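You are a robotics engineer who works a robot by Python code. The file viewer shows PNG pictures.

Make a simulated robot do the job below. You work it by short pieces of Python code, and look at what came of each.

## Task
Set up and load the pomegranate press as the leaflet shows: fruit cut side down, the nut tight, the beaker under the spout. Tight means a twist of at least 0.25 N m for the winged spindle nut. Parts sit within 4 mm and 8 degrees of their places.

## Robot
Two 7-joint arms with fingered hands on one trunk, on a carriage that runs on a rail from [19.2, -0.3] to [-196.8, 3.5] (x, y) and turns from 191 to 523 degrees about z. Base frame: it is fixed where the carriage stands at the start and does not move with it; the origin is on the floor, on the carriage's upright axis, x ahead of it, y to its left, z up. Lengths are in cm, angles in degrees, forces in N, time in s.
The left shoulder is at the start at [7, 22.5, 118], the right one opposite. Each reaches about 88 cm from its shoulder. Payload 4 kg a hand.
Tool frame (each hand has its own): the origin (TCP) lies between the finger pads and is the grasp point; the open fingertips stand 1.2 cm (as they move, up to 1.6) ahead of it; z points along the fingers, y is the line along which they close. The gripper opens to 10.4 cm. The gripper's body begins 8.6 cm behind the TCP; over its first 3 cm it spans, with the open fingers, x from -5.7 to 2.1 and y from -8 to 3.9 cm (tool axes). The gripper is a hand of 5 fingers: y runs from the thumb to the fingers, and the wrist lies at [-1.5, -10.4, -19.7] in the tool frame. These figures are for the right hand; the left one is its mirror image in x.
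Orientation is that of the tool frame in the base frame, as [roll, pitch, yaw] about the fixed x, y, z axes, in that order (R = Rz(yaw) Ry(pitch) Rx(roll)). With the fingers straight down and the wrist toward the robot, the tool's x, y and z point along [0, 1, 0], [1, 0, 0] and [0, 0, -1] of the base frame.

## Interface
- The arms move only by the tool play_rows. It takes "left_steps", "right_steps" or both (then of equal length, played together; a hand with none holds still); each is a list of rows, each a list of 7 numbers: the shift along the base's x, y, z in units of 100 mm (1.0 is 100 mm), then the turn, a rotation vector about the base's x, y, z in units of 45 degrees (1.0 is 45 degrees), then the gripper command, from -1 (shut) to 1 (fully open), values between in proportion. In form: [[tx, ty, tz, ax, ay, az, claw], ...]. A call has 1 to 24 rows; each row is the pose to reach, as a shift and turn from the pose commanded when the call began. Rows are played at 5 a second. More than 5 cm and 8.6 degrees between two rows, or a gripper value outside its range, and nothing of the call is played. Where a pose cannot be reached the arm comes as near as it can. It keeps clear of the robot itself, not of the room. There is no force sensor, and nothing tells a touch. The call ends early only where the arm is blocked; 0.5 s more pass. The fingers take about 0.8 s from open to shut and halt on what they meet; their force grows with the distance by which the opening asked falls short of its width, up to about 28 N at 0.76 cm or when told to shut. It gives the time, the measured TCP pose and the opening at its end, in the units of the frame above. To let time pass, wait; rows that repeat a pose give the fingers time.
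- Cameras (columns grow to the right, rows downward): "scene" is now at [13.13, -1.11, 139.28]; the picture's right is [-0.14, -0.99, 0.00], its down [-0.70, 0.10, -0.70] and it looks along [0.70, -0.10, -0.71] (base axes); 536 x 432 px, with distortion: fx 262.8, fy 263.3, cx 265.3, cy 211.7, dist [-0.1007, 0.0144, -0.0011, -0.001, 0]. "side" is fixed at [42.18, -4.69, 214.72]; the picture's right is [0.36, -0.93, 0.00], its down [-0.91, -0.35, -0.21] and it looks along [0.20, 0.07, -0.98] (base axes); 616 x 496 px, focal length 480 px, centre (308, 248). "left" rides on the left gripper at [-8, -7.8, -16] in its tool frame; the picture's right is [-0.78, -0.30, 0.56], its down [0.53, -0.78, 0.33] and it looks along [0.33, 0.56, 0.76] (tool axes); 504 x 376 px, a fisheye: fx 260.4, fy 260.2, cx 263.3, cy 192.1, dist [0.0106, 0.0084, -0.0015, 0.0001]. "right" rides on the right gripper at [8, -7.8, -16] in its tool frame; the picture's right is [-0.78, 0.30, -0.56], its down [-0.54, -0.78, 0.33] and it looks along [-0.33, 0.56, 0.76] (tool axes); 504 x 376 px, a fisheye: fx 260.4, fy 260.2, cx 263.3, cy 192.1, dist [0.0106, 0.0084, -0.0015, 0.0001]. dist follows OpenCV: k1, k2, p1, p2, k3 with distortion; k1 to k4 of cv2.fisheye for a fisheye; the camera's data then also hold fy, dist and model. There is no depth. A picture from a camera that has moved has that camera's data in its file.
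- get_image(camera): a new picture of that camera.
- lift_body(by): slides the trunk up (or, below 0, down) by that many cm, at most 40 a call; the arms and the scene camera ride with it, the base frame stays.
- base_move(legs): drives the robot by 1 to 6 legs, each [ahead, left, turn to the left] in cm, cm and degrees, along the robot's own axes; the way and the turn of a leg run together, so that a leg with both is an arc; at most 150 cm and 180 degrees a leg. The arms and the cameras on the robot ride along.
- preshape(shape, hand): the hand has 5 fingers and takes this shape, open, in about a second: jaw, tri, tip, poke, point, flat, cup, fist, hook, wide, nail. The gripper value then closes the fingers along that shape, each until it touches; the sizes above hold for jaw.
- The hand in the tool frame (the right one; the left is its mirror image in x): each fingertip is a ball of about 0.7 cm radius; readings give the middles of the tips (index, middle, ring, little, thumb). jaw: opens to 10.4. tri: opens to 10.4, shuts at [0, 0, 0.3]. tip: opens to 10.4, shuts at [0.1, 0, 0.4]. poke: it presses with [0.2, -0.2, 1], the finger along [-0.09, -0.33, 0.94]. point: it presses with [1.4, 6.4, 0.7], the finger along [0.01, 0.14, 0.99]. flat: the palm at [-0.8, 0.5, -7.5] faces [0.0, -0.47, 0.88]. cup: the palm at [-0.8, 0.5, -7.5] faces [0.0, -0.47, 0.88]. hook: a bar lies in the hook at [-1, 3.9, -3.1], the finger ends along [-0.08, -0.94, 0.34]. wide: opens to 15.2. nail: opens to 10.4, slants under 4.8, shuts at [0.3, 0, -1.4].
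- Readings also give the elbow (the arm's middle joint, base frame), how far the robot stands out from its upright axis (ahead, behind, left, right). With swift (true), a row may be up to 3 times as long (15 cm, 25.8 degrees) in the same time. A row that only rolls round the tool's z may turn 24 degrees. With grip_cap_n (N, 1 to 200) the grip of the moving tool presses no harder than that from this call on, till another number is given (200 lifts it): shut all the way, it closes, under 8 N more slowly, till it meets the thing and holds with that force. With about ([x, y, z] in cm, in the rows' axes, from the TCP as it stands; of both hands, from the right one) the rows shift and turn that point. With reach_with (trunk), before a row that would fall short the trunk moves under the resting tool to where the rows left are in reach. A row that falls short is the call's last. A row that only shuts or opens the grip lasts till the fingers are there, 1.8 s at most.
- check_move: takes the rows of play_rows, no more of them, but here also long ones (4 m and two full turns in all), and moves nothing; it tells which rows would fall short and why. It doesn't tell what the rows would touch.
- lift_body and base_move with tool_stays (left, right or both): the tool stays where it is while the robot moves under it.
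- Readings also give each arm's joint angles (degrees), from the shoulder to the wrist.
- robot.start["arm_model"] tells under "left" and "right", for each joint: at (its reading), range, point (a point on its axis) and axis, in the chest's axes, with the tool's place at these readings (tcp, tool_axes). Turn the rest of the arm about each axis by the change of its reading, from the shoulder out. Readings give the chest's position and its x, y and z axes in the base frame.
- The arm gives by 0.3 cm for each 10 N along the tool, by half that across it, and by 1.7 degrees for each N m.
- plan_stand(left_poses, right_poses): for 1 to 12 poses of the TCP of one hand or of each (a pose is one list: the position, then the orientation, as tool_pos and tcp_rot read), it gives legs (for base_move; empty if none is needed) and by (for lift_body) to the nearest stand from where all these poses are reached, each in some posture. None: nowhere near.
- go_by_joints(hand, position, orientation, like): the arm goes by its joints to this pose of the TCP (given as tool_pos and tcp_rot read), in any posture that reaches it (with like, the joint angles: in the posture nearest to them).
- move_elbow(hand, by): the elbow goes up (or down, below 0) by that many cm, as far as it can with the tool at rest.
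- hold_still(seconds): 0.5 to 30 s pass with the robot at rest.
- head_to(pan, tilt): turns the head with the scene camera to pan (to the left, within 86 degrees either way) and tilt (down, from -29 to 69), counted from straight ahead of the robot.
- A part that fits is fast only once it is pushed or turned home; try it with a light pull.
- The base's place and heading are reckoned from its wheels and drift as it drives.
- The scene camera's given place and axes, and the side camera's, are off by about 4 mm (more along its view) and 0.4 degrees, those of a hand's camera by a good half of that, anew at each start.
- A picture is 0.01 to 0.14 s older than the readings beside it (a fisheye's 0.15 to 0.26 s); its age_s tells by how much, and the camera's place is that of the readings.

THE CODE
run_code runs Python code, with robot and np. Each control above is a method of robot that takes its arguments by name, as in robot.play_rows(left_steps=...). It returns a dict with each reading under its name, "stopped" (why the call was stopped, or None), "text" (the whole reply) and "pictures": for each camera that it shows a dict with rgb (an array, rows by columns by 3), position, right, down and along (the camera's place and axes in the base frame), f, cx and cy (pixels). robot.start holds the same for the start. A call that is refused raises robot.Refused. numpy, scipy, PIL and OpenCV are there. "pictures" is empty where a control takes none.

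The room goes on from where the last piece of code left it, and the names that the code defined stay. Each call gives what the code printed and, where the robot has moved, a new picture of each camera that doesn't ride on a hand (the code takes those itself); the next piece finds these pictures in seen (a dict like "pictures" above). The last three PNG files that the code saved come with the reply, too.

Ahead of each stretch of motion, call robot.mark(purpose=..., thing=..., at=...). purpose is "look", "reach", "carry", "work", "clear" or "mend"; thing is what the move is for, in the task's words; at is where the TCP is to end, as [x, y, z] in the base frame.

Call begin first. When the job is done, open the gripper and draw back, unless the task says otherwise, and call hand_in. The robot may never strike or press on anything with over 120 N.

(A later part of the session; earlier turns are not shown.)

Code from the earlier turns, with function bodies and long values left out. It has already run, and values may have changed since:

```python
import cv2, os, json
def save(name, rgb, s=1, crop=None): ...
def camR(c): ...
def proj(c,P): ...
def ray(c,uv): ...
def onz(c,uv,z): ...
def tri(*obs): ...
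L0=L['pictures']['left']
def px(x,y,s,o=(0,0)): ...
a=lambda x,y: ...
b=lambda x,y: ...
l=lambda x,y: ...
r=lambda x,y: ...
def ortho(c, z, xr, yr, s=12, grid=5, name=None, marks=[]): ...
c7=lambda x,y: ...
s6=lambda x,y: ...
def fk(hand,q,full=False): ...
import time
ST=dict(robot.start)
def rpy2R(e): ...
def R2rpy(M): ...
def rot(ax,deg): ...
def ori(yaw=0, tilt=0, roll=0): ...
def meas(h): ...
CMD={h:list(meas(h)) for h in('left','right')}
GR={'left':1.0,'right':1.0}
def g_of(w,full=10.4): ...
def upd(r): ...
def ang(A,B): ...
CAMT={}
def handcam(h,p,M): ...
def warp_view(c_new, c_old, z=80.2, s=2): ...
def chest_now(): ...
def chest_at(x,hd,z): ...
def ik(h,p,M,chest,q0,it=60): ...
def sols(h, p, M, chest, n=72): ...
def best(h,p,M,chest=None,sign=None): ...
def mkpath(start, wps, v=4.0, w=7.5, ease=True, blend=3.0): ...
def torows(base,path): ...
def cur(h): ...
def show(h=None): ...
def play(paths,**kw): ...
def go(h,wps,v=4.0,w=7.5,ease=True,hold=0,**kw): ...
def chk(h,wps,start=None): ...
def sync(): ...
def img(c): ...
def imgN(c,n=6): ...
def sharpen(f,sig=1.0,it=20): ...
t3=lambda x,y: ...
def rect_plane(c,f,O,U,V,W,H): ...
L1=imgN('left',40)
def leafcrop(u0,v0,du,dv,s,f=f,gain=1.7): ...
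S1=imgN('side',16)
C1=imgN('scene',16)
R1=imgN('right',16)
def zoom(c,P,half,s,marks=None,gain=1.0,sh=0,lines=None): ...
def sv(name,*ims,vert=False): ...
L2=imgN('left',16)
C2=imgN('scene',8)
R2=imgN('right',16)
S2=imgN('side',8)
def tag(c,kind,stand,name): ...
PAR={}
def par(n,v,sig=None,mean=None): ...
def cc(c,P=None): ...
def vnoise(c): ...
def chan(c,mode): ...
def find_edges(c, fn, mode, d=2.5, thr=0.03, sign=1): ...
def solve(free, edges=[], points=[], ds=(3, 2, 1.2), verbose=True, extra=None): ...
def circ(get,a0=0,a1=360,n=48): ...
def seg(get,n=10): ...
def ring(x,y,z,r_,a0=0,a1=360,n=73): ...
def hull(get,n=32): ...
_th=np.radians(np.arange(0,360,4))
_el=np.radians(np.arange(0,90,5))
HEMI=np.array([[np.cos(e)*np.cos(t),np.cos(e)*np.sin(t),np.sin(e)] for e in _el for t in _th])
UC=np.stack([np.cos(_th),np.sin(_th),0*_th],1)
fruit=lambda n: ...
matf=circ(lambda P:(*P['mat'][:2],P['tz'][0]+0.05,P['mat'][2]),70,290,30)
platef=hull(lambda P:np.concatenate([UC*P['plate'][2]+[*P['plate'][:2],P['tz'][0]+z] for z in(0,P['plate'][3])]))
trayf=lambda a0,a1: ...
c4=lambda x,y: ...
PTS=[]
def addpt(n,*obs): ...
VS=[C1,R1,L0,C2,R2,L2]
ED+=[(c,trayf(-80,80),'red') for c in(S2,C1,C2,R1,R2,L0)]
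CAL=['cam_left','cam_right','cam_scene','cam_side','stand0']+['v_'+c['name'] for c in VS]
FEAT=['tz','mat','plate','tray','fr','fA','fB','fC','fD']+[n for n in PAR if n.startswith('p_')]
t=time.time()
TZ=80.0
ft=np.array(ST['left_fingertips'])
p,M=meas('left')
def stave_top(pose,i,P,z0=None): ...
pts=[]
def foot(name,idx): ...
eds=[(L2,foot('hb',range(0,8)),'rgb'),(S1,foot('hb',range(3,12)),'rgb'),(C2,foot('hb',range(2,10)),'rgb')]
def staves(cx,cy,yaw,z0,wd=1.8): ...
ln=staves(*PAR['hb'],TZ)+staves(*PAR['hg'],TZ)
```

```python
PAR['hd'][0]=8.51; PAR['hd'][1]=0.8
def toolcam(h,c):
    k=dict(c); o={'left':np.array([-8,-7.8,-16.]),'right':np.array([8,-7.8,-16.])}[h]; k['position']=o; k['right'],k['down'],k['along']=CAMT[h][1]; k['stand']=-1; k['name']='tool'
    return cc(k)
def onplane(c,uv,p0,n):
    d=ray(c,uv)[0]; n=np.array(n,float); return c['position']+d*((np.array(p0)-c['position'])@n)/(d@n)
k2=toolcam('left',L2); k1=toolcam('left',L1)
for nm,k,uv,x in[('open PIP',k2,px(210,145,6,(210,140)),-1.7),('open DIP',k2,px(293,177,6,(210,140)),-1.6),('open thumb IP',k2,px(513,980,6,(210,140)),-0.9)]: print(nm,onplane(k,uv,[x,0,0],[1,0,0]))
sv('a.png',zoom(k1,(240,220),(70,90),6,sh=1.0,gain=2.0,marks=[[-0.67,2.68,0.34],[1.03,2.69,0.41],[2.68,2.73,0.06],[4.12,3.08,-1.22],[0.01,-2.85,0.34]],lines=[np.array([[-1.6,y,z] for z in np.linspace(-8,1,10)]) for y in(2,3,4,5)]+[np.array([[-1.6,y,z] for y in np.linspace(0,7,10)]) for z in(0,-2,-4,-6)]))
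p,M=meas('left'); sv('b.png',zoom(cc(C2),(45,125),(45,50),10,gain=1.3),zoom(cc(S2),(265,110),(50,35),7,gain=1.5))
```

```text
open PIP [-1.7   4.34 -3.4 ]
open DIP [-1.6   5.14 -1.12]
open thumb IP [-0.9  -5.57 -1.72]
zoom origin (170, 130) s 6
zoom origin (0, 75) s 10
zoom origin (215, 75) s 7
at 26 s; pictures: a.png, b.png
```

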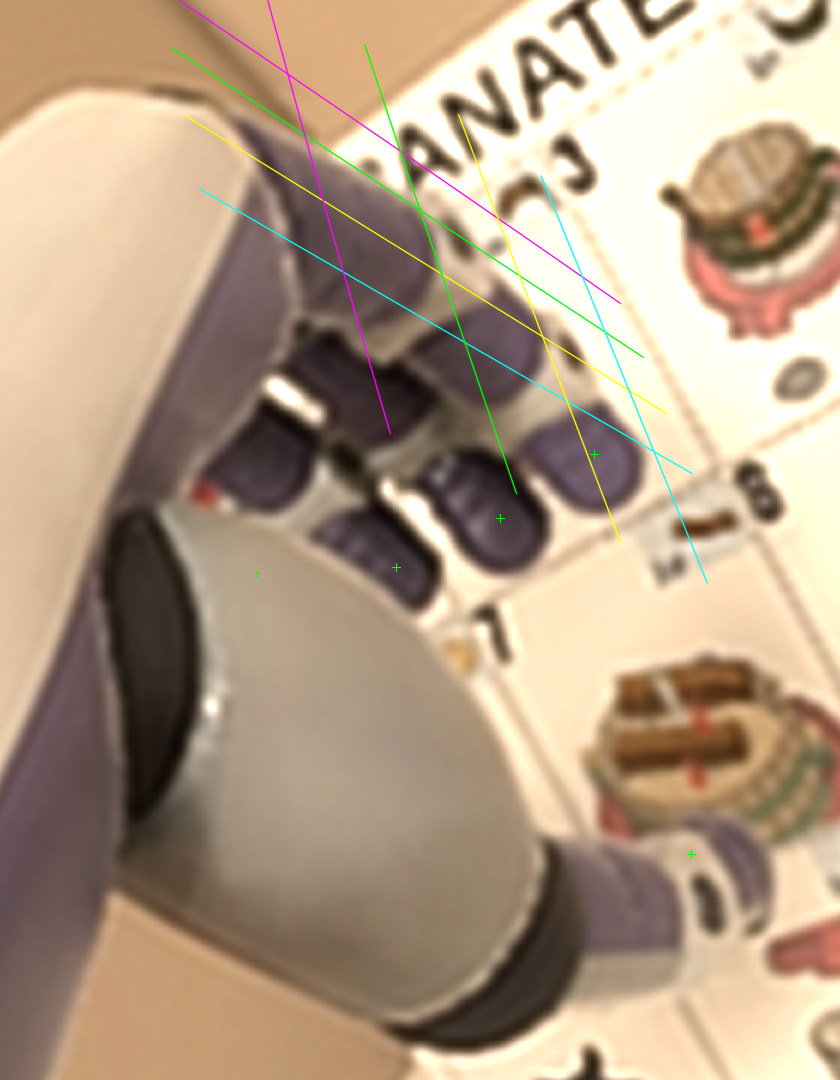

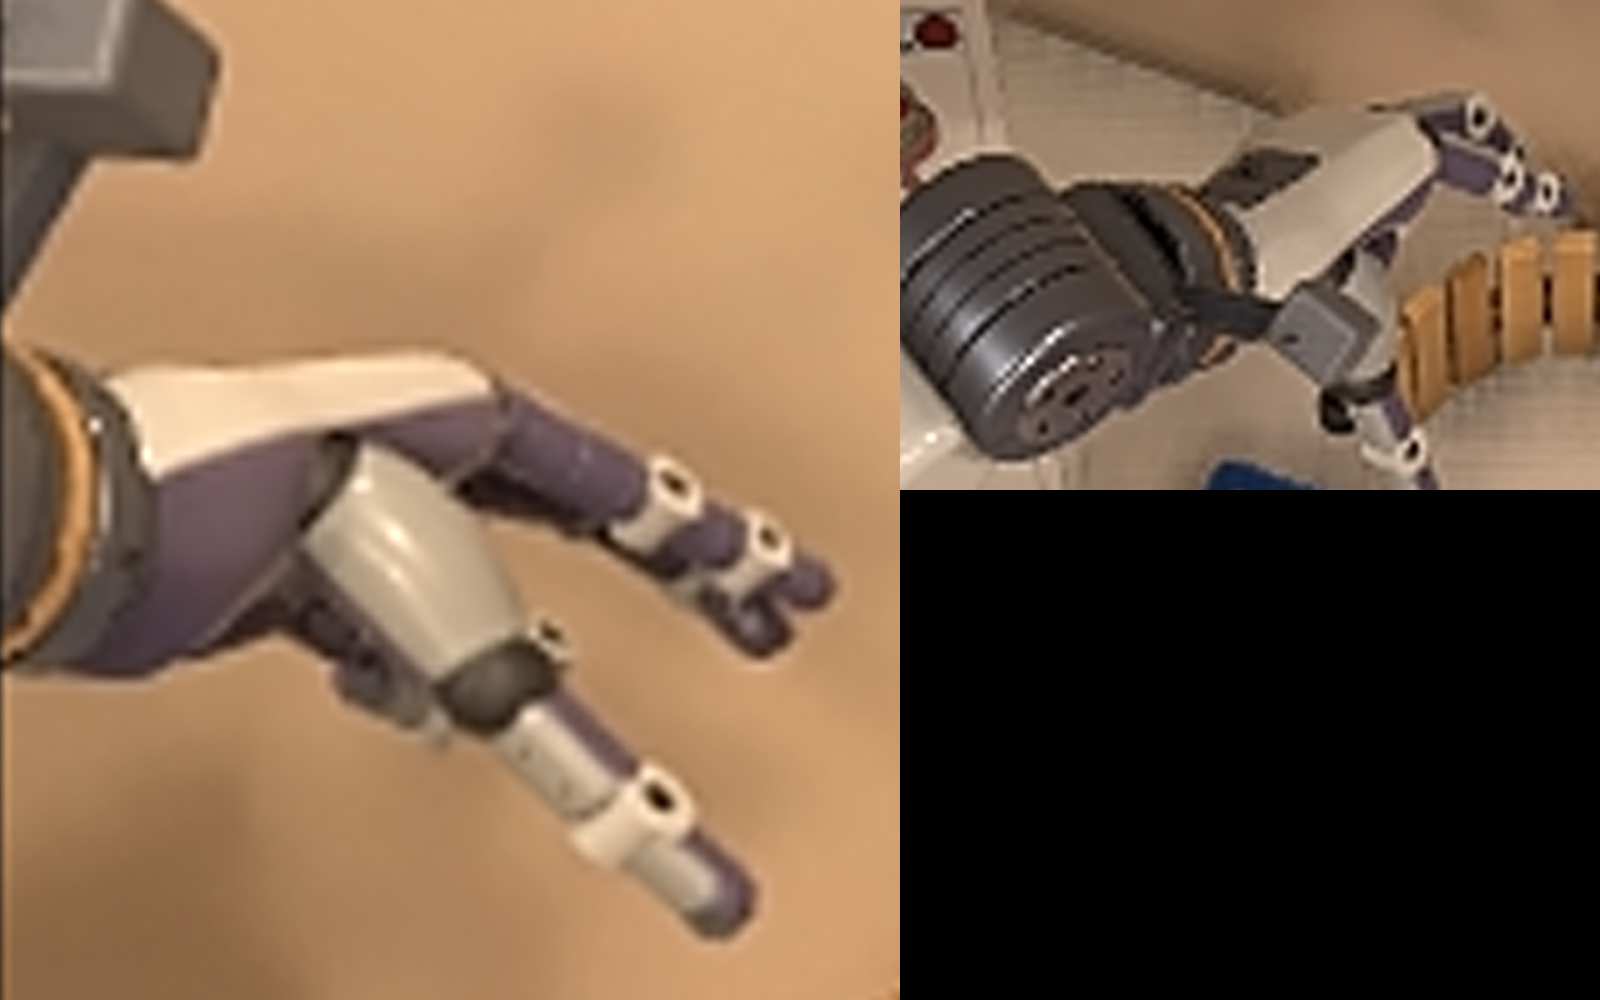

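```python
sv('a.png',zoom(cc(S1),(130,45),(90,45),8,gain=2.0),zoom(cc(L1),(150,80),(90,80),4.5,gain=2.0),vert=True)
def planeof(c,u1,u2):
    d=ray(c,[u1,u2]); n=np.cross(d[0],d[1]); n/=np.linalg.norm(n); return c['position'],n
for c,u1,u2 in[(S1,(70,12),(111,63)),(L1,t3(247,0),t3(660,455))]:
    d=ray(cc(c),[u1,u2]); print(cc(c)['position'],np.degrees(np.arctan2(d[:,1],d[:,0])))
```

```text
zoom origin (40, 0) s 8
zoom origin (60, 0) s 4.5
[ 42.09  -4.93 214.61] [56.57 55.87]
[ 64.04  36.06 112.67] [52.27 52.03]
at 26 s; pictures: a.png
```

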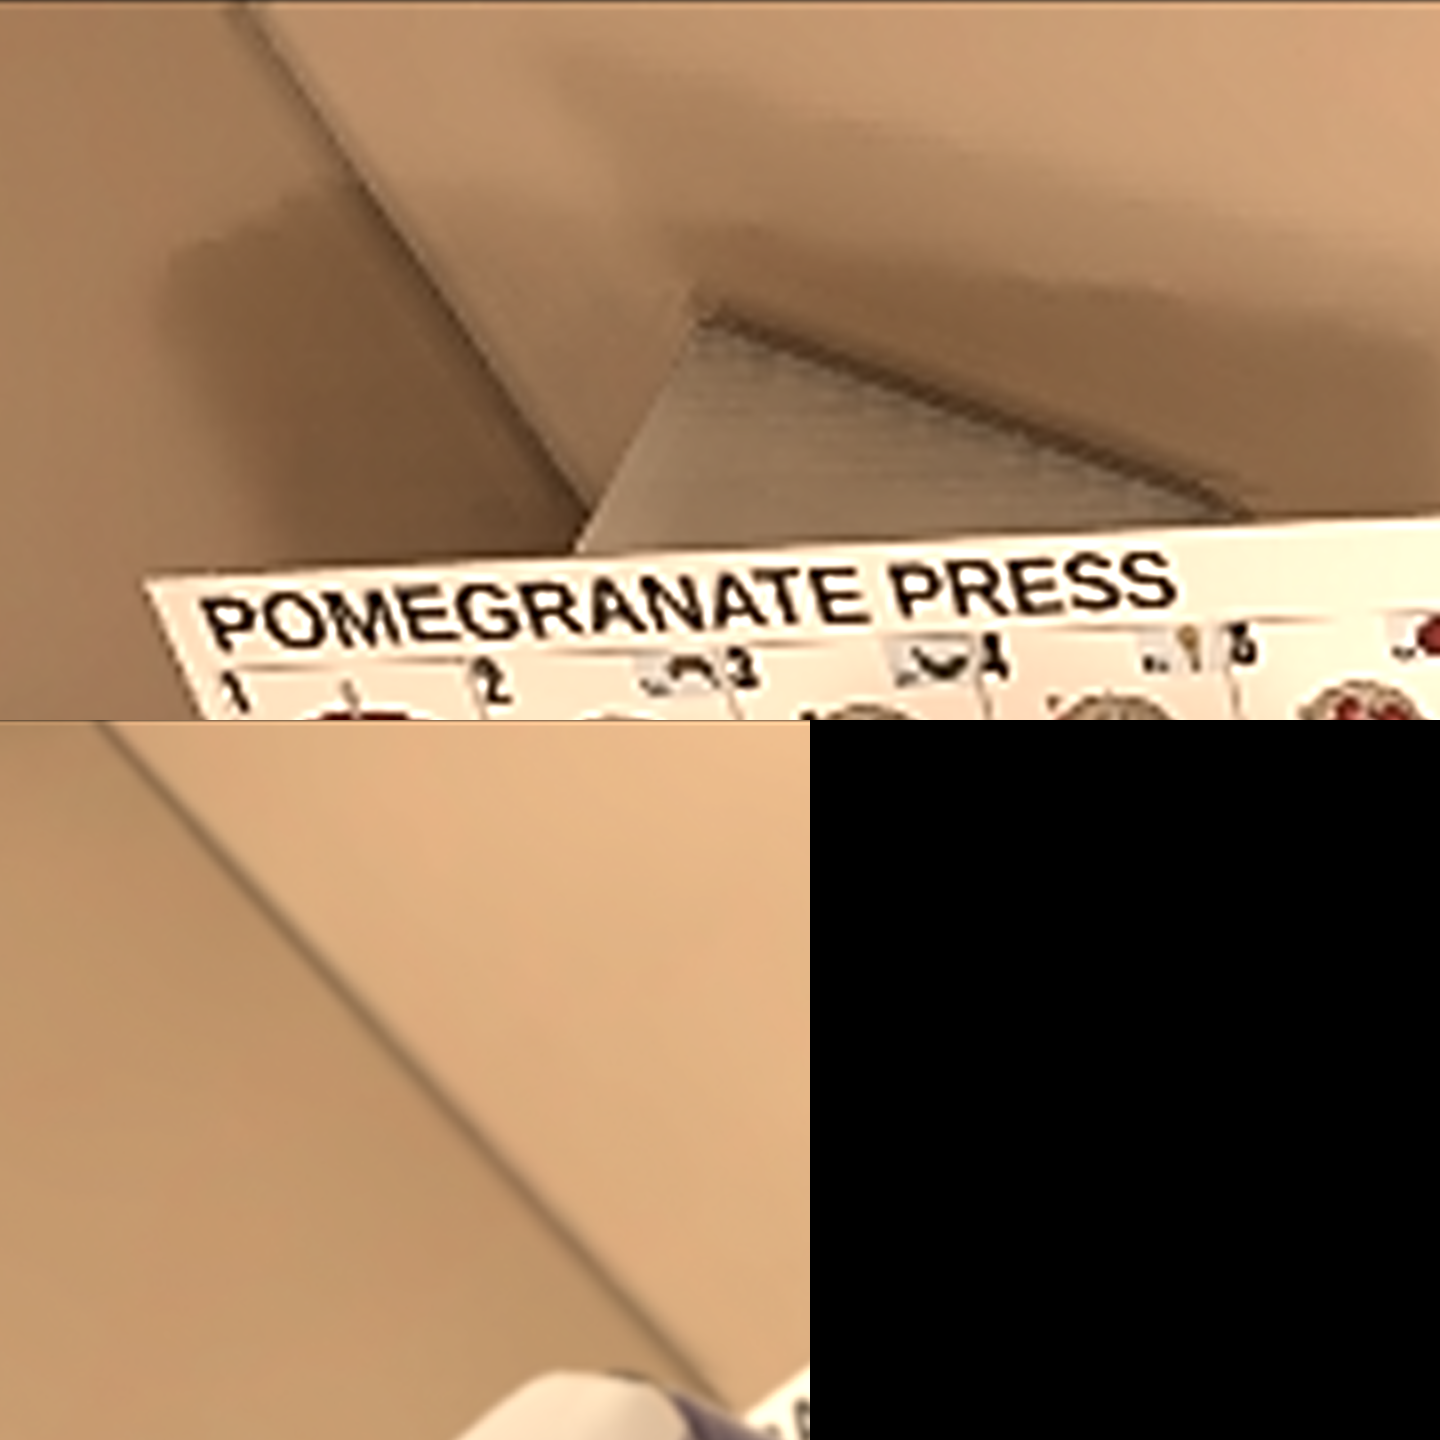

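```python
cx,cy,yw=PAR['hb']; ga=yw-2*14.73
Mb=ori(ga,0,-12); gp=np.array([cx+8.91*np.cos(np.radians(ga)),cy+8.91*np.sin(np.radians(ga)),88.15])
gp[:2]-=(Mb@[0,0,0.35])[:2]
print(gp,best('left',gp,Mb))
wps=[(gp+[-0.5,0.2,5.0],Mb,g_of(2.9)),(gp,Mb,g_of(2.9),2.0)]
chk('left',wps)
robot.mark(purpose='reach',thing='basket half with the black hoops',at=[float(x) for x in gp])
go('left',wps)
NV=[3]
def snap(kind,n=8,stand=None):
    c=imgN(kind,n if kind in('left','right') else 1); NV[0]+=1; tag(c,kind,-1 if kind=='side' else (STAND if stand is None else stand),kind[0].upper()+kind[1]+str(NV[0])); vnoise(c)
    if kind in('left','right'): c['tcp']=meas(kind); c['tips']=np.array(ST[kind+'_fingertips'])
    return c
STAND=1
def tips(h):
    p,M=meas(h); return np.array(ST[h+'_fingertips'])@M.T+p
L3=snap('left'); print(tips('left'))
sv('a.png',zoom(cc(L3),(290,230),(150,120),4,lines=staves(*PAR['hb'],TZ),marks=tips('left'),sh=0.9,gain=1.3))
```

```text
[104.73  10.4   88.15] None
left hand would fall short: row 1, 2 (row 1: the arm is stretched; short by 1.2 cm and 2.0 degrees; no clear posture reaches the last pose from here; it does with the tool turned by [8.0, -29.0, 4.0] degrees about the base axes; with reach_with the robot looks for a place from which the rows are in reach)
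left fingertips at the last pose, as now bent (base frame): [[109.3, 6.7, 88.1], [110.2, 8.2, 87.7], [105.7, 13.9, 93.1], [106.3, 15.1, 93.4], [99.5, 13.4, 88.0]]
left pos [103.27  11.32  93.55] rpy [179.3, 13.2, 62.0] w 3.27 | err [-1.46  0.92  5.4 ] 2.4 deg q [87.9, 18.4, -57.1, 8.4, 86.1, -64.1, -27.1] elb [64.58, 21.11, 111.97]
[[104.6    9.69  93.46]
 [105.37  11.11  93.06]
 [104.24  14.99  98.43]
 [104.86  16.17  98.83]
 [101.62  12.08  93.37]]
zoom origin (140, 110) s 4
at 30 s; pictures: scene, side, a.png
```

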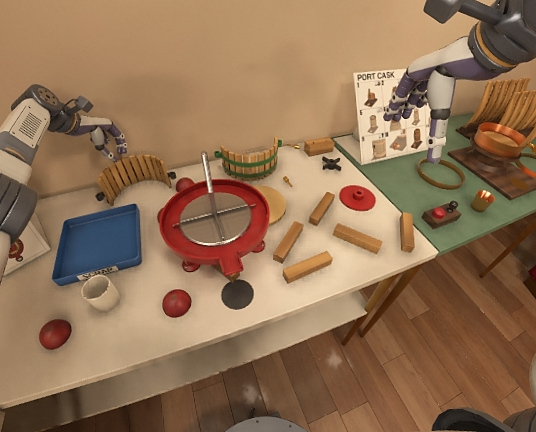

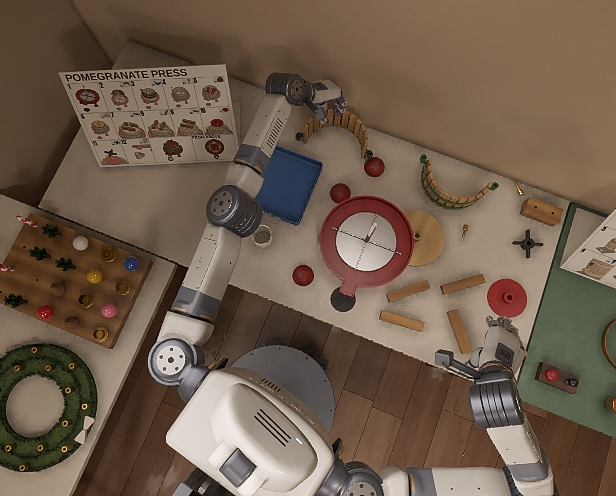

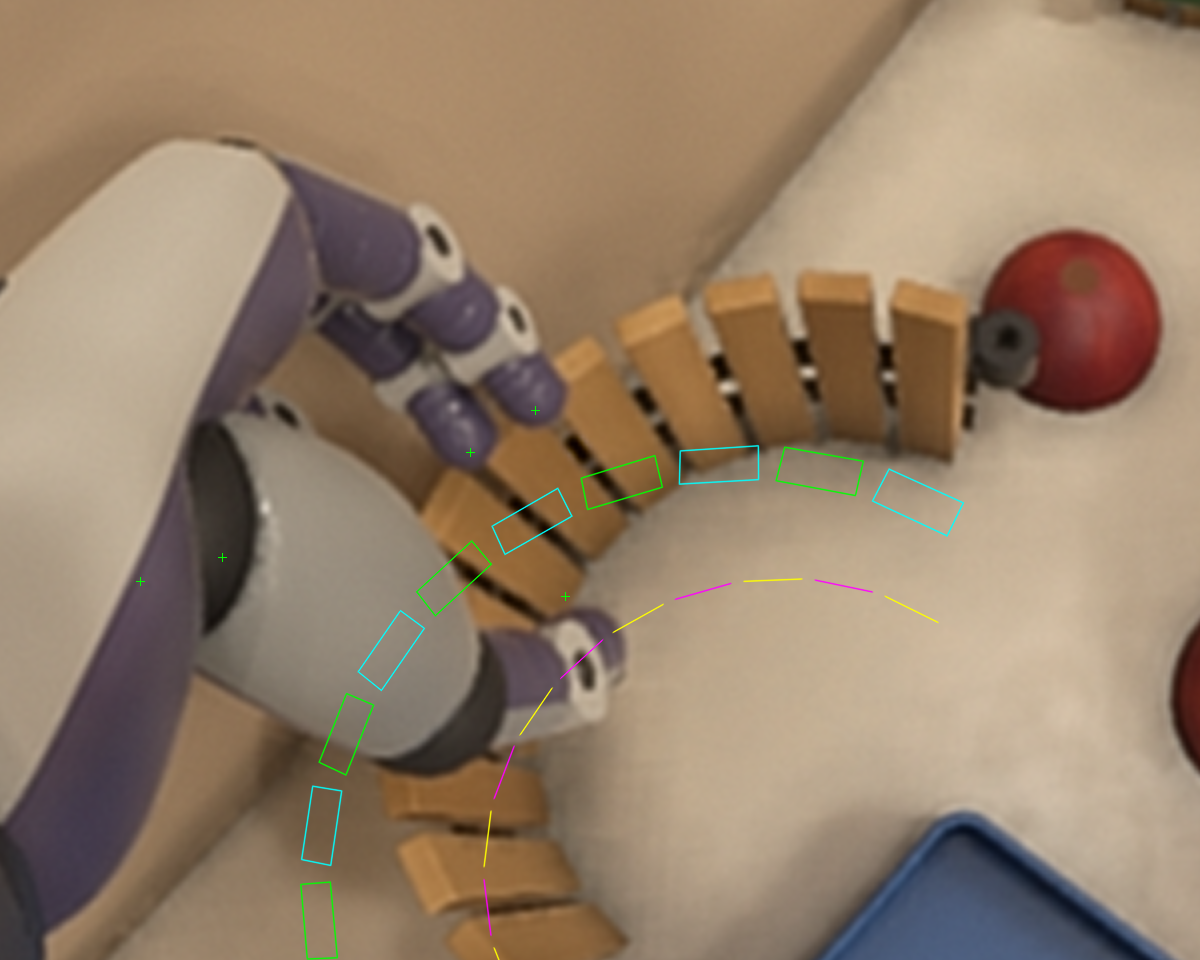

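```python
print(ST['stopped'],ST['time'],ST['chest position'],ST['robot x, y, heading'])
S3=snap('side'); C3=snap('scene')
def diff(A,B,name='d.png',crop=(200,80,580,400),s=3):
    d=np.abs(A['f32']/A['f32'].mean()-B['f32']/B['f32'].mean()).sum(2); im=B['f32'].copy()*1.2; im[...,2]+=np.clip(d-0.15,0,1)*500
    save(name,np.clip(im,0,255).astype(np.uint8),s,crop)
diff(S2,S3,'a.png')
l4=lambda x,y:px(x,y,4,(140,110))
PAR['hb']=np.array([99,9.5,4.])
pts=[(L3,(lambda P,i=i:stave_top(P['hb'],i,P)),l4(*q),0.8) for i,q in [(0,(931,297)),(1,(835,283)),(2,(740,291)),(3,(650,314)),(6,(447,497)),(9,(400,790)),(10,(420,872))]]
solve(['hb'],[],pts[:4]); solve(['hb'],[(L3,foot('hb',range(0,6)),'rgb'),(S3,foot('hb',range(3,12)),'rgb'),(C3,foot('hb',range(2,10)),'rgb')],pts[:4],ds=(2,1.5))
ln=staves(*PAR['hb'],TZ)
sv('b.png',zoom(cc(L3),(300,260),(130,115),3.5,lines=ln,marks=tips('left'),sh=0.9,gain=1.3),zoom(cc(S3),(102,9,85),(45,40),8,gain=1.3,lines=ln))
```

```text
None 29.8 [18.59, -0.29, 112.1] [18.61, -0.24, -13.5]
hb [98.66 10.38  4.91] +- [0.15 0.11 1.14]
points Le4:0.7 Le4:0.2 Le4:0.6 Le4:0.6
hb [98.57 10.45  5.08] +- [0.03 0.04 0.4 ]
edges Le4:18/0.13 Si5:12/0.61 Sc6:14/0.76
points Le4:1.3 Le4:0.8 Le4:0.5 Le4:1.6
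zoom origin (170, 145) s 3.5
zoom origin (291, 96) s 8
at 30 s; pictures: a.png, b.png
```

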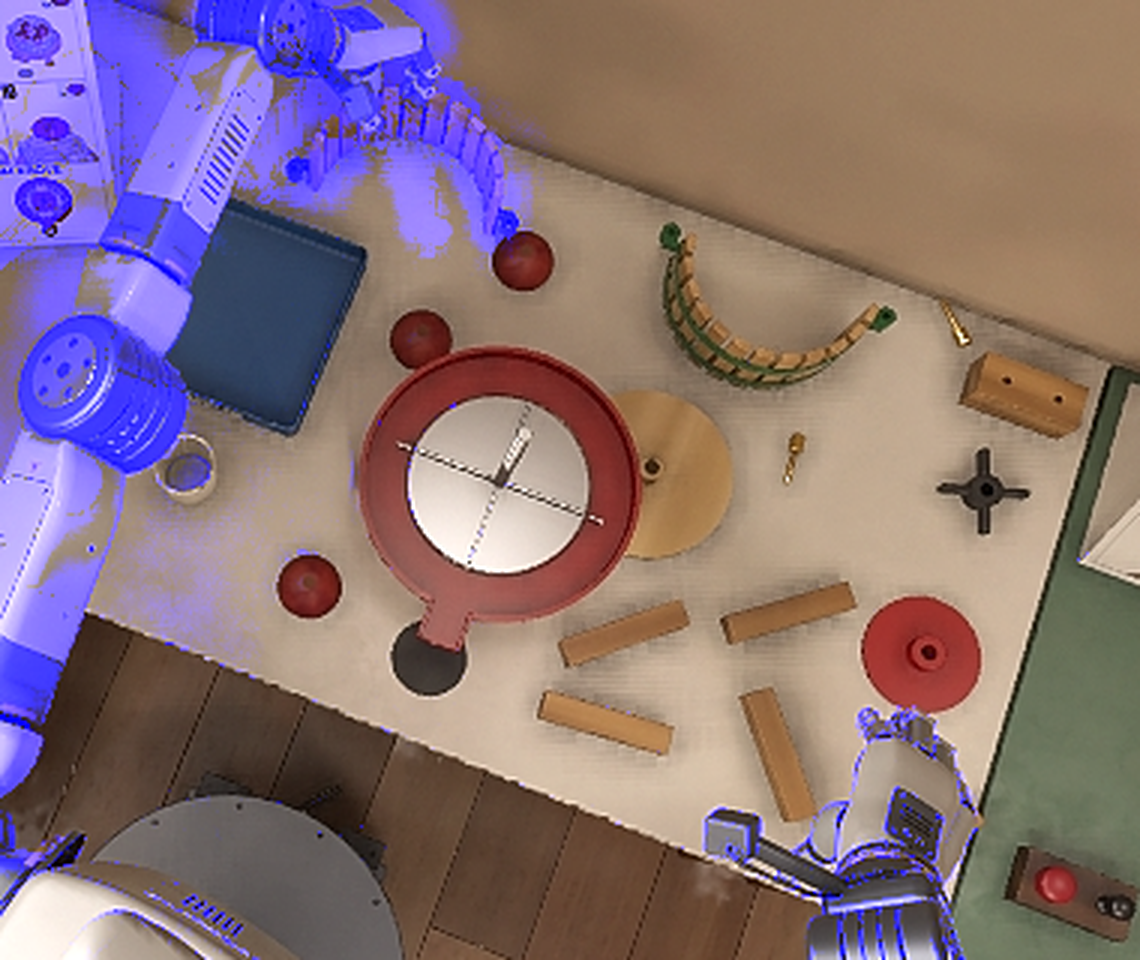

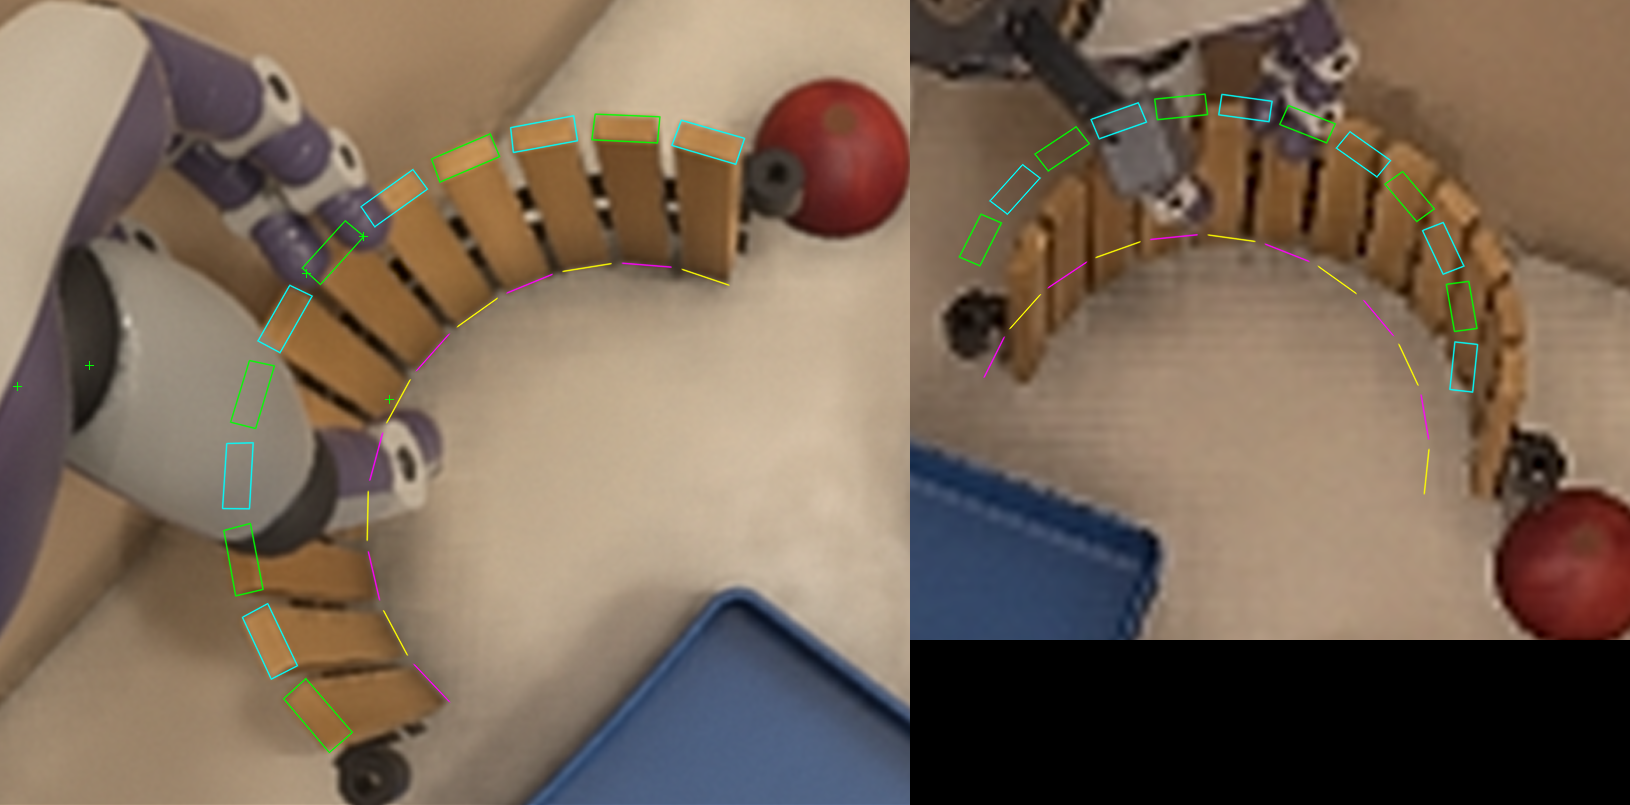

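```python
x=img('left'); print(x['age_s'],x['position'],L3['position'],np.abs(x['rgb'].astype(float)-L3['f32']).mean())
r_=upd(robot.hold_still(seconds=0.5)); show('left'); print(ST['time'])
L4=snap('left'); S4=snap('side'); C4=snap('scene'); print(L4['position'],np.abs(L4['f32']-L3['f32']).mean(),np.abs(S4['f32']-S3['f32']).mean())
fr_=[ring(*PAR[n],TZ,2.83) for n in('fA','fB')]
sv('b.png',zoom(cc(L4),(330,240),(170,135),3,lines=ln+fr_,marks=tips('left'),sh=0.9,gain=1.3),zoom(cc(S4),(102,9,85),(45,45),6,gain=1.3,lines=ln+fr_))
```

```text
0.255 [ 94.32  11.36 110.93] [ 94.32  11.36 110.93] 1.2743833903242148
left pos [103.31  11.33  93.58] rpy [179.4, 13.2, 62.3] w 3.25 | err [-1.42  0.93  5.43] 2.6 deg q [87.9, 18.4, -57.2, 8.5, 86.0, -64.0, -27.0] elb [64.58, 21.11, 111.97]
30.4
[ 94.32  11.36 110.97] 3.1777952 1.3614893
zoom origin (160, 105) s 3
zoom origin (291, 91) s 6
at 30 s; pictures: scene, side, b.png
```

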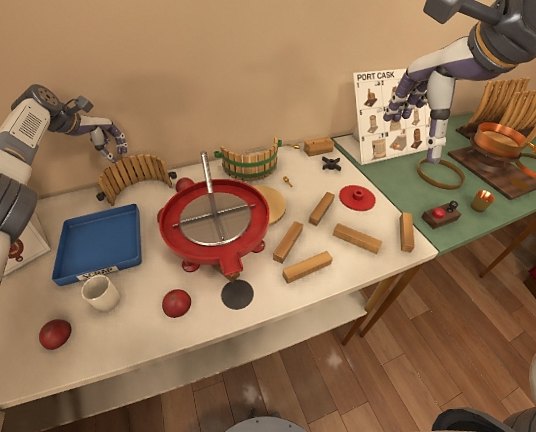

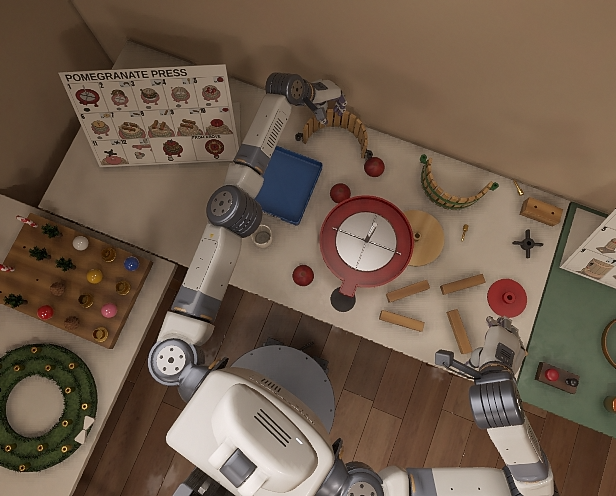

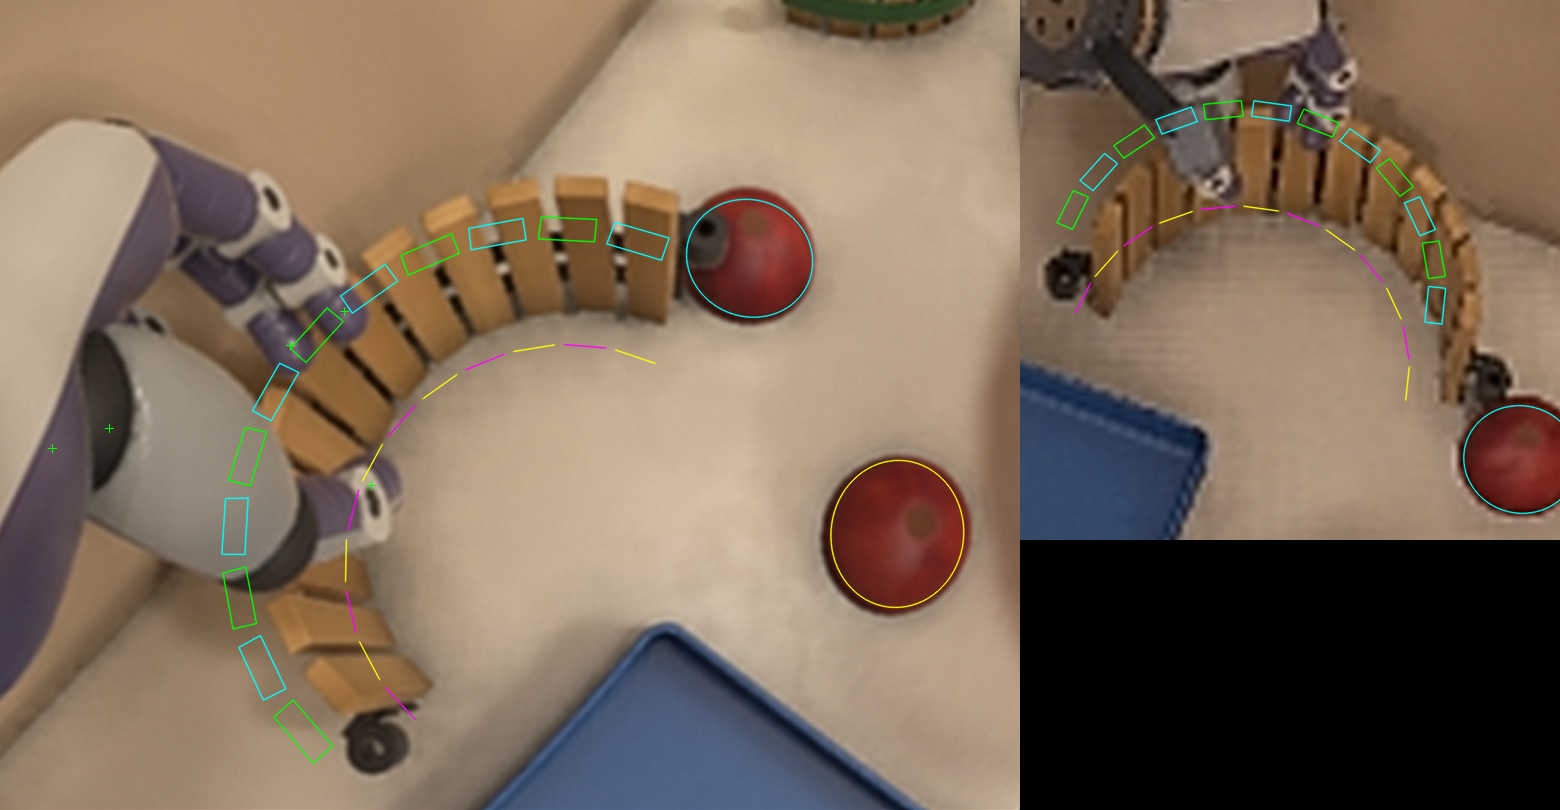

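```python
sync()
l3=lambda x,y:px(x,y,3,(160,105))
pts=[(L4,(lambda P,i=i:stave_top(P['hb'],i,P)),l3(*q),0.8) for i,q in [(0,(652,194)),(1,(581,185)),(2,(513,191)),(3,(448,211)),(10,(285,622)),(11,(323,682))]]
solve(['hb'],[],pts); solve(['hb'],[(L4,foot('hb',range(0,6)),'rgb'),(S4,foot('hb',range(3,12)),'rgb'),(C4,foot('hb',range(2,10)),'rgb')],pts,ds=(2,1.5))
ln=staves(*PAR['hb'],TZ)
sv('b.png',zoom(cc(L4),(300,260),(130,115),3.5,lines=ln,marks=tips('left'),sh=0.9,gain=1.3),zoom(cc(S4),(102,9,85),(45,40),8,gain=1.3,lines=ln))
def chk(h,wps,quiet=False):
    pth=[(np.array(x[0],float),x[1],x[2]) for x in wps]
    r_=robot.check_move(**{h+'_steps':[[float(x) for x in q] for q in torows(CMD[h],pth)]}); ok='every row is in reach' in r_['text']
    if not quiet or not ok: print(r_['text'].split('\n')[0])
    return ok
def go(h,wps,v=4.0,w=7.5,ease=True,hold=0,force=False,**kw):
    if not force: assert chk(h,wps,True),'out of reach'
    pth=mkpath(cur(h),wps,v,w,ease); pth+= [pth[-1]]*hold
    global LAST; LAST=play({h:pth},**kw); return LAST
cx,cy,yw=PAR['hb']
for off in(2.5,3):
    ga=yw+off*14.73; Mb=ori(ga,0,-12); gp=np.array([cx+8.91*np.cos(np.radians(ga)),cy+8.91*np.sin(np.radians(ga)),88.15]); gp[:2]-=(Mb@[0,0,0.35])[:2]
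    print(ga,gp,best('left',gp,Mb),best('left',gp+[0,0,12],Mb))
    Mp=ori(off*14.73,0,-12); pp=np.array([74.44,-9.3,96.8])+8.91*Mp[:,1]; print(best('left',pp,Mp))
    chk('left',[(gp+[0,0,5],Mb,0),(gp,Mb,0),(gp+[0,0,12],Mb,0),(pp+[3,0,4],Mp,0),(pp,Mp,0)])
```

```text
hb [99.06  8.87  5.08] +- [0.04 0.05 0.31]
points Le7:0.9 Le7:0.3 Le7:0.0 Le7:0.2 Le7:1.0 Le7:1.3
hb [98.92  8.8   5.79] +- [0.03 0.03 0.33]
edges Le7:18/0.24 Si8:26/0.39 Sc9:24/0.38
points Le7:0.5 Le7:0.8 Le7:0.6 Le7:0.7 Le7:2.2 Le7:4.1
zoom origin (170, 145) s 3.5
zoom origin (291, 96) s 8
42.61709779222389 [105.43  14.89  88.15] (np.float64(34.0), array([ 69.,  12., -17.,  36.,  -5., -73.,  61.]), array([ 63.,  19., 102.])) (np.float64(32.6), array([ 82.,  16., -33.,  35.,  11., -82.,  61.]), array([ 65.,  20., 109.]))
(np.float64(30.4), array([ 115.,   22., -117.,   96.,   74.,  -82.,  128.]), array([ 62.,  24., 125.]))
every row is in reach
49.98209779222388 [104.59  15.67  88.15] (np.float64(35.8), array([ 69.,  14., -26.,  38.,  -0., -78.,  71.]), array([ 63.,  20., 102.])) (np.float64(34.5), array([ 93.,  23., -79.,  37.,  48., -80.,  81.]), array([ 64.,  24., 114.]))
(np.float64(27.7), array([ 115.,   22., -116.,   96.,   75.,  -87.,  135.]), array([ 62.,  24., 125.]))
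every row is in reach
at 30 s; pictures: scene, side, b.png
```

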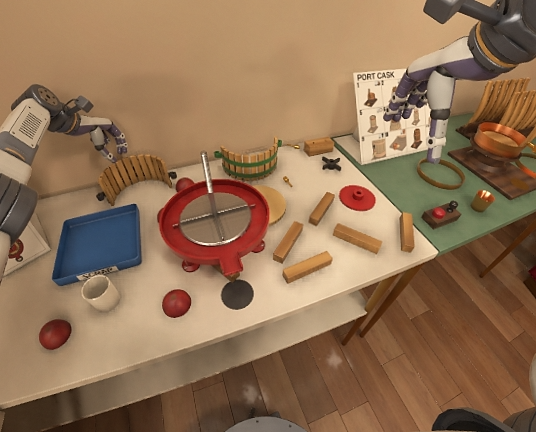

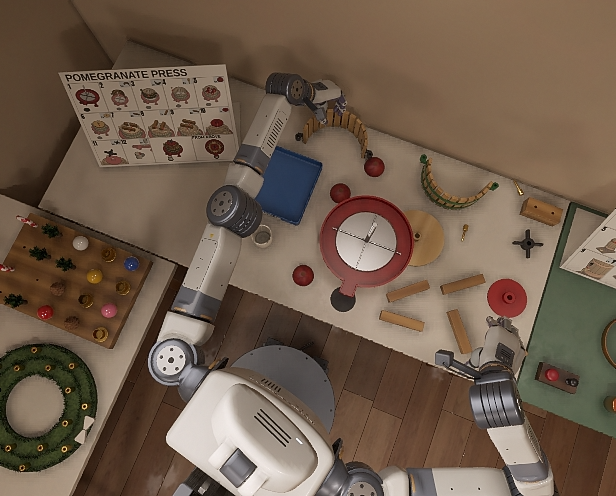

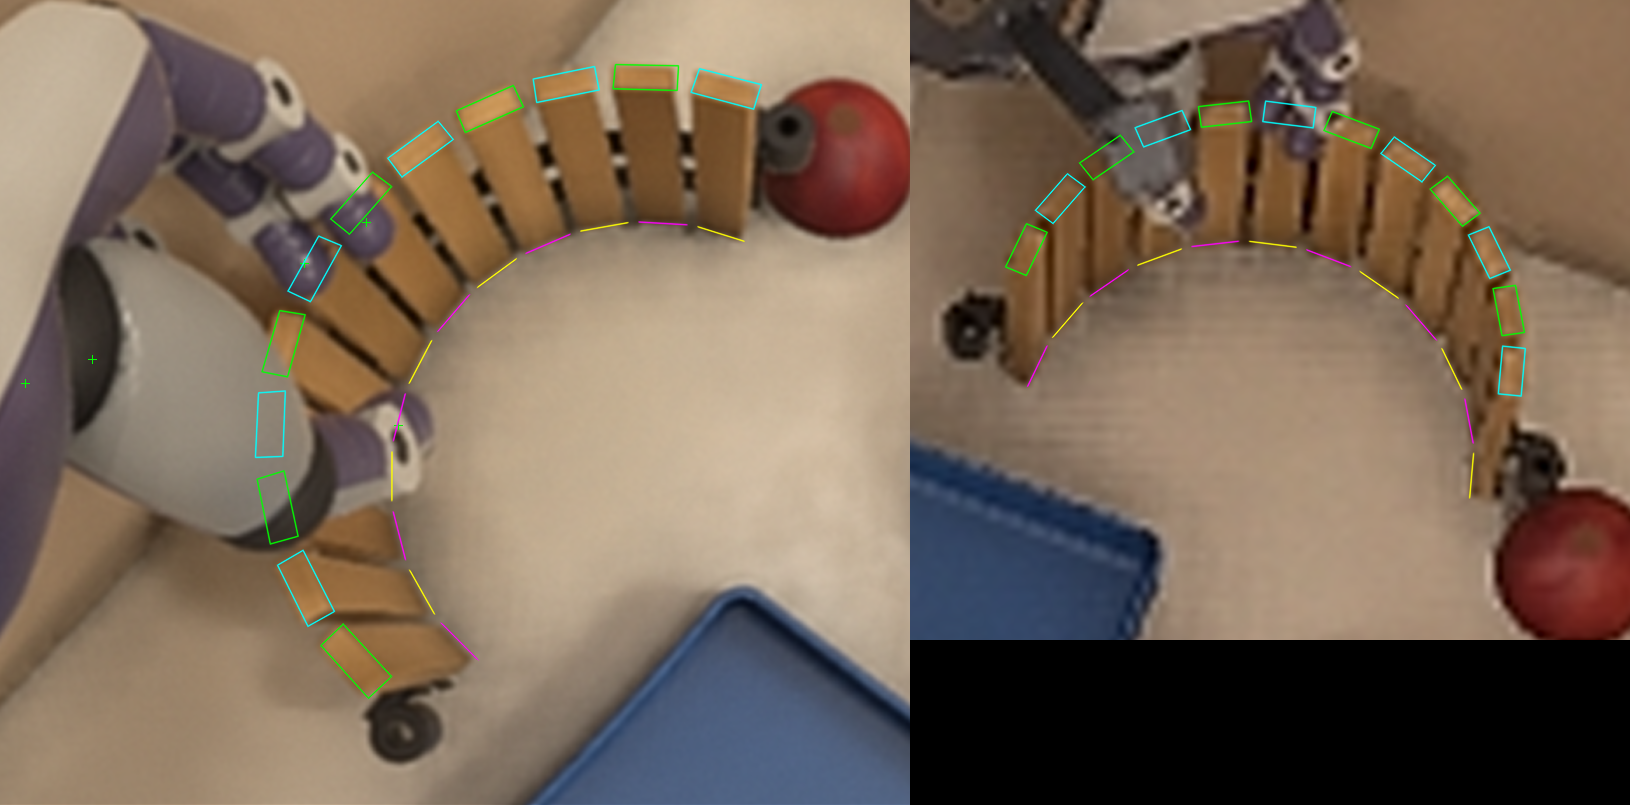

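```python
import re
def cmd_offset(h):
    t=robot.check_move(**{h+'_steps':[[0,0,0,0,0,0,GR[h]]]})['text']; F=np.array(json.loads(re.search(r'\[\[.*\]\]',t).group(0)))
    return (F-(np.array(ST[h+'_fingertips'])@CMD[h][1].T+CMD[h][0])).mean(0)
print(cmd_offset('left'),cmd_offset('right'))
cx,cy,yw=98.95,8.82,5.4
ga=yw+2.5*14.73; Mb=ori(ga,0,-12); gp=np.array([cx+8.91*np.cos(np.radians(ga)),cy+8.91*np.sin(np.radians(ga)),88.15]); gp[:2]-=(Mb@[0,0,0.35])[:2]
if np.abs(cmd_offset('left')).max()<0.3:
    robot.mark(purpose='reach',thing='basket half with the black hoops',at=[float(x) for x in gp])
    go('left',[(np.array([103.0,13.5,93.5]),ori(15,0,-12),g_of(2.7)),(gp+[-0.2,-0.1,4.0],Mb,g_of(2.7)),(gp,Mb,g_of(2.7),2.0)],hold=1)
    L5=snap('left'); print(tips('left'))
    sv('a.png',zoom(cc(L5),(300,220),(170,120),4,lines=staves(cx,cy,yw,TZ),marks=tips('left'),sh=0.9,gain=1.3))
```

```text
[ 0.06 -0.18  0.15] [ 0.02  0.03 -0.05]
left pos [105.56  14.6   88.08] rpy [-179.9, 12.0, 132.1] w 2.78 | err [ 0.06 -0.26 -0.07] 0.2 deg q [82.0, 22.4, -76.9, 34.1, 45.7, -66.5, 77.5] elb [63.69, 23.34, 107.98]
[[107.74  15.39  87.88]
 [106.51  16.56  87.5 ]
 [102.66  16.68  92.99]
 [101.75  17.62  93.25]
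 [103.94  13.07  87.74]]
zoom origin (130, 100) s 4
at 33 s; pictures: scene, side, a.png
```

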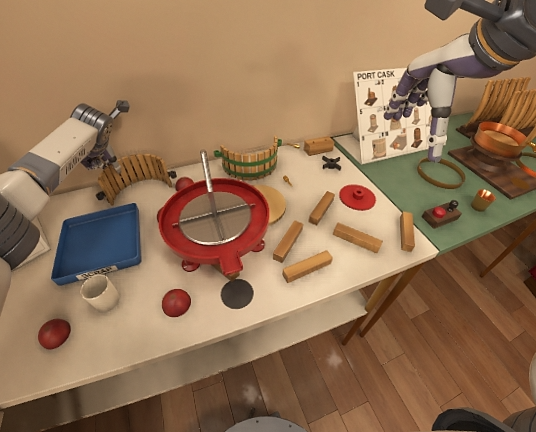

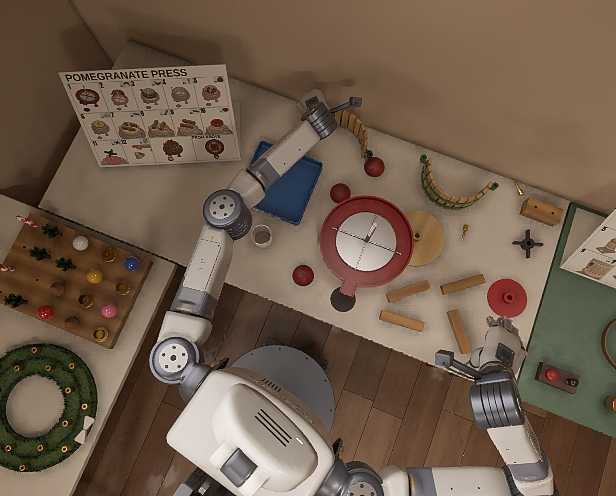

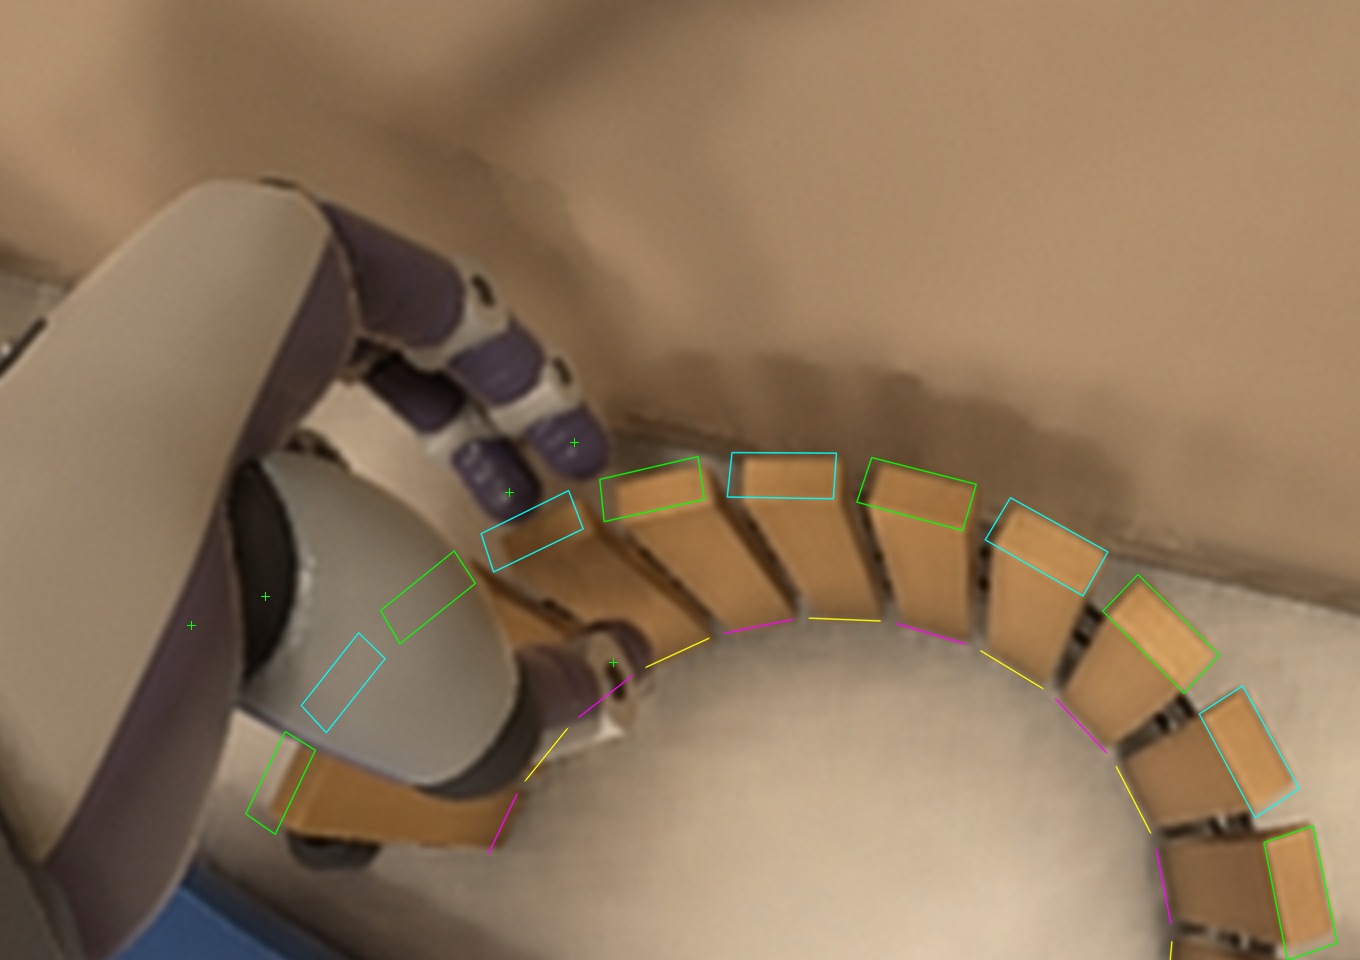

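```python
CMD['left'][0]+=np.array([0.06,-0.22,0.0])
def grip(h,w=None,hold=0,**kw):
    g=-1.0 if w is None else g_of(w); p,M,_=cur(h)
    global LAST; LAST=play({h:[(p,M,g)]*(1+hold)},**kw); print('tips',np.array(ST[h+'_fingertips']).tolist())
grip('left',hold=1)
L6=snap('left')
par('steel',[74.43,-9.35,8.15,89.3]); 
stf=lambda a0,a1:circ(lambda P:(*P['steel'][:2],P['steel'][3],P['steel'][2]),a0,a1,24)
def edge_rel(c,f,half=70,center=(74.4,-9.3),far=True):
    d=np.array(center)-cc(c)['position'][:2]; a_=np.degrees(np.arctan2(d[1],d[0]))+(0 if far else 180); return f(a_-half,a_+half)
par('steelb',[88.6])
stb=lambda a0,a1:circ(lambda P:(*P['steel'][:2],P['steelb'][0],P['steel'][2]),a0,a1,24)
def neg(fn):
    def g(P,k):
        X,Xo,Xt=fn(P,k); return X,2*X-Xo,Xt
    return g
eds=[(c,neg(edge_rel(c,stf)),'red') for c in(S2,C2,R2,R1,C1,L0)]+[(c,neg(edge_rel(c,stb,far=False)),'red') for c in(S2,C2,R2,R1,C1,L0)]
solve(['steel','steelb'],eds,[],ds=(2.5,1.5))
x,y,r_,z=PAR['steel']; ln=[ring(x,y,z,r_),ring(x,y,PAR['steelb'][0],r_),ring(*PAR['tray'][:2],PAR['tray'][3],PAR['tray'][2])]
sv('a.png',zoom(cc(R2),(70,110),(70,85),6,lines=ln,sh=0.7,gain=1.3),zoom(cc(L2),(470,300),(35,75),6,lines=ln,sh=0.9,gain=1.3))
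sv('b.png',zoom(cc(L6),(300,250),(190,120),4,lines=staves(cx,cy-0.2,yw,TZ,1.65),marks=tips('left'),sh=0.9,gain=1.3))
```

```text
left pos [105.58  14.61  88.05] rpy [-179.9, 12.0, 132.2] w 0.16 | err [ 0.02 -0.03 -0.1 ] 0.1 deg q [82.0, 22.4, -77.0, 34.1, 45.6, -66.5, 77.6] elb [63.69, 23.34, 107.98]
tips [[-1.29, 0.75, 0.43], [0.72, 0.74, 0.34], [2.44, -0.72, -6.3], [3.67, -0.75, -6.78], [-0.16, -0.98, 0.41]]
steel [74.51 -9.3   8.32 89.03] +- [0.03 0.02 0.02 0.05]
steelb [88.47] +- [0.07]
edges S2:24/0.11 C2:22/0.14 R2:22/0.10 R1:22/0.12 C1:24/0.14 L0:22/0.36 S2:24/0.20 C2:24/0.12 R2:24/0.23 R1:24/0.12 C1:24/0.19 L0:24/0.24
zoom origin (0, 25) s 6
zoom origin (435, 225) s 6
zoom origin (110, 130) s 4
at 35 s; pictures: scene, side, a.png, b.png
```

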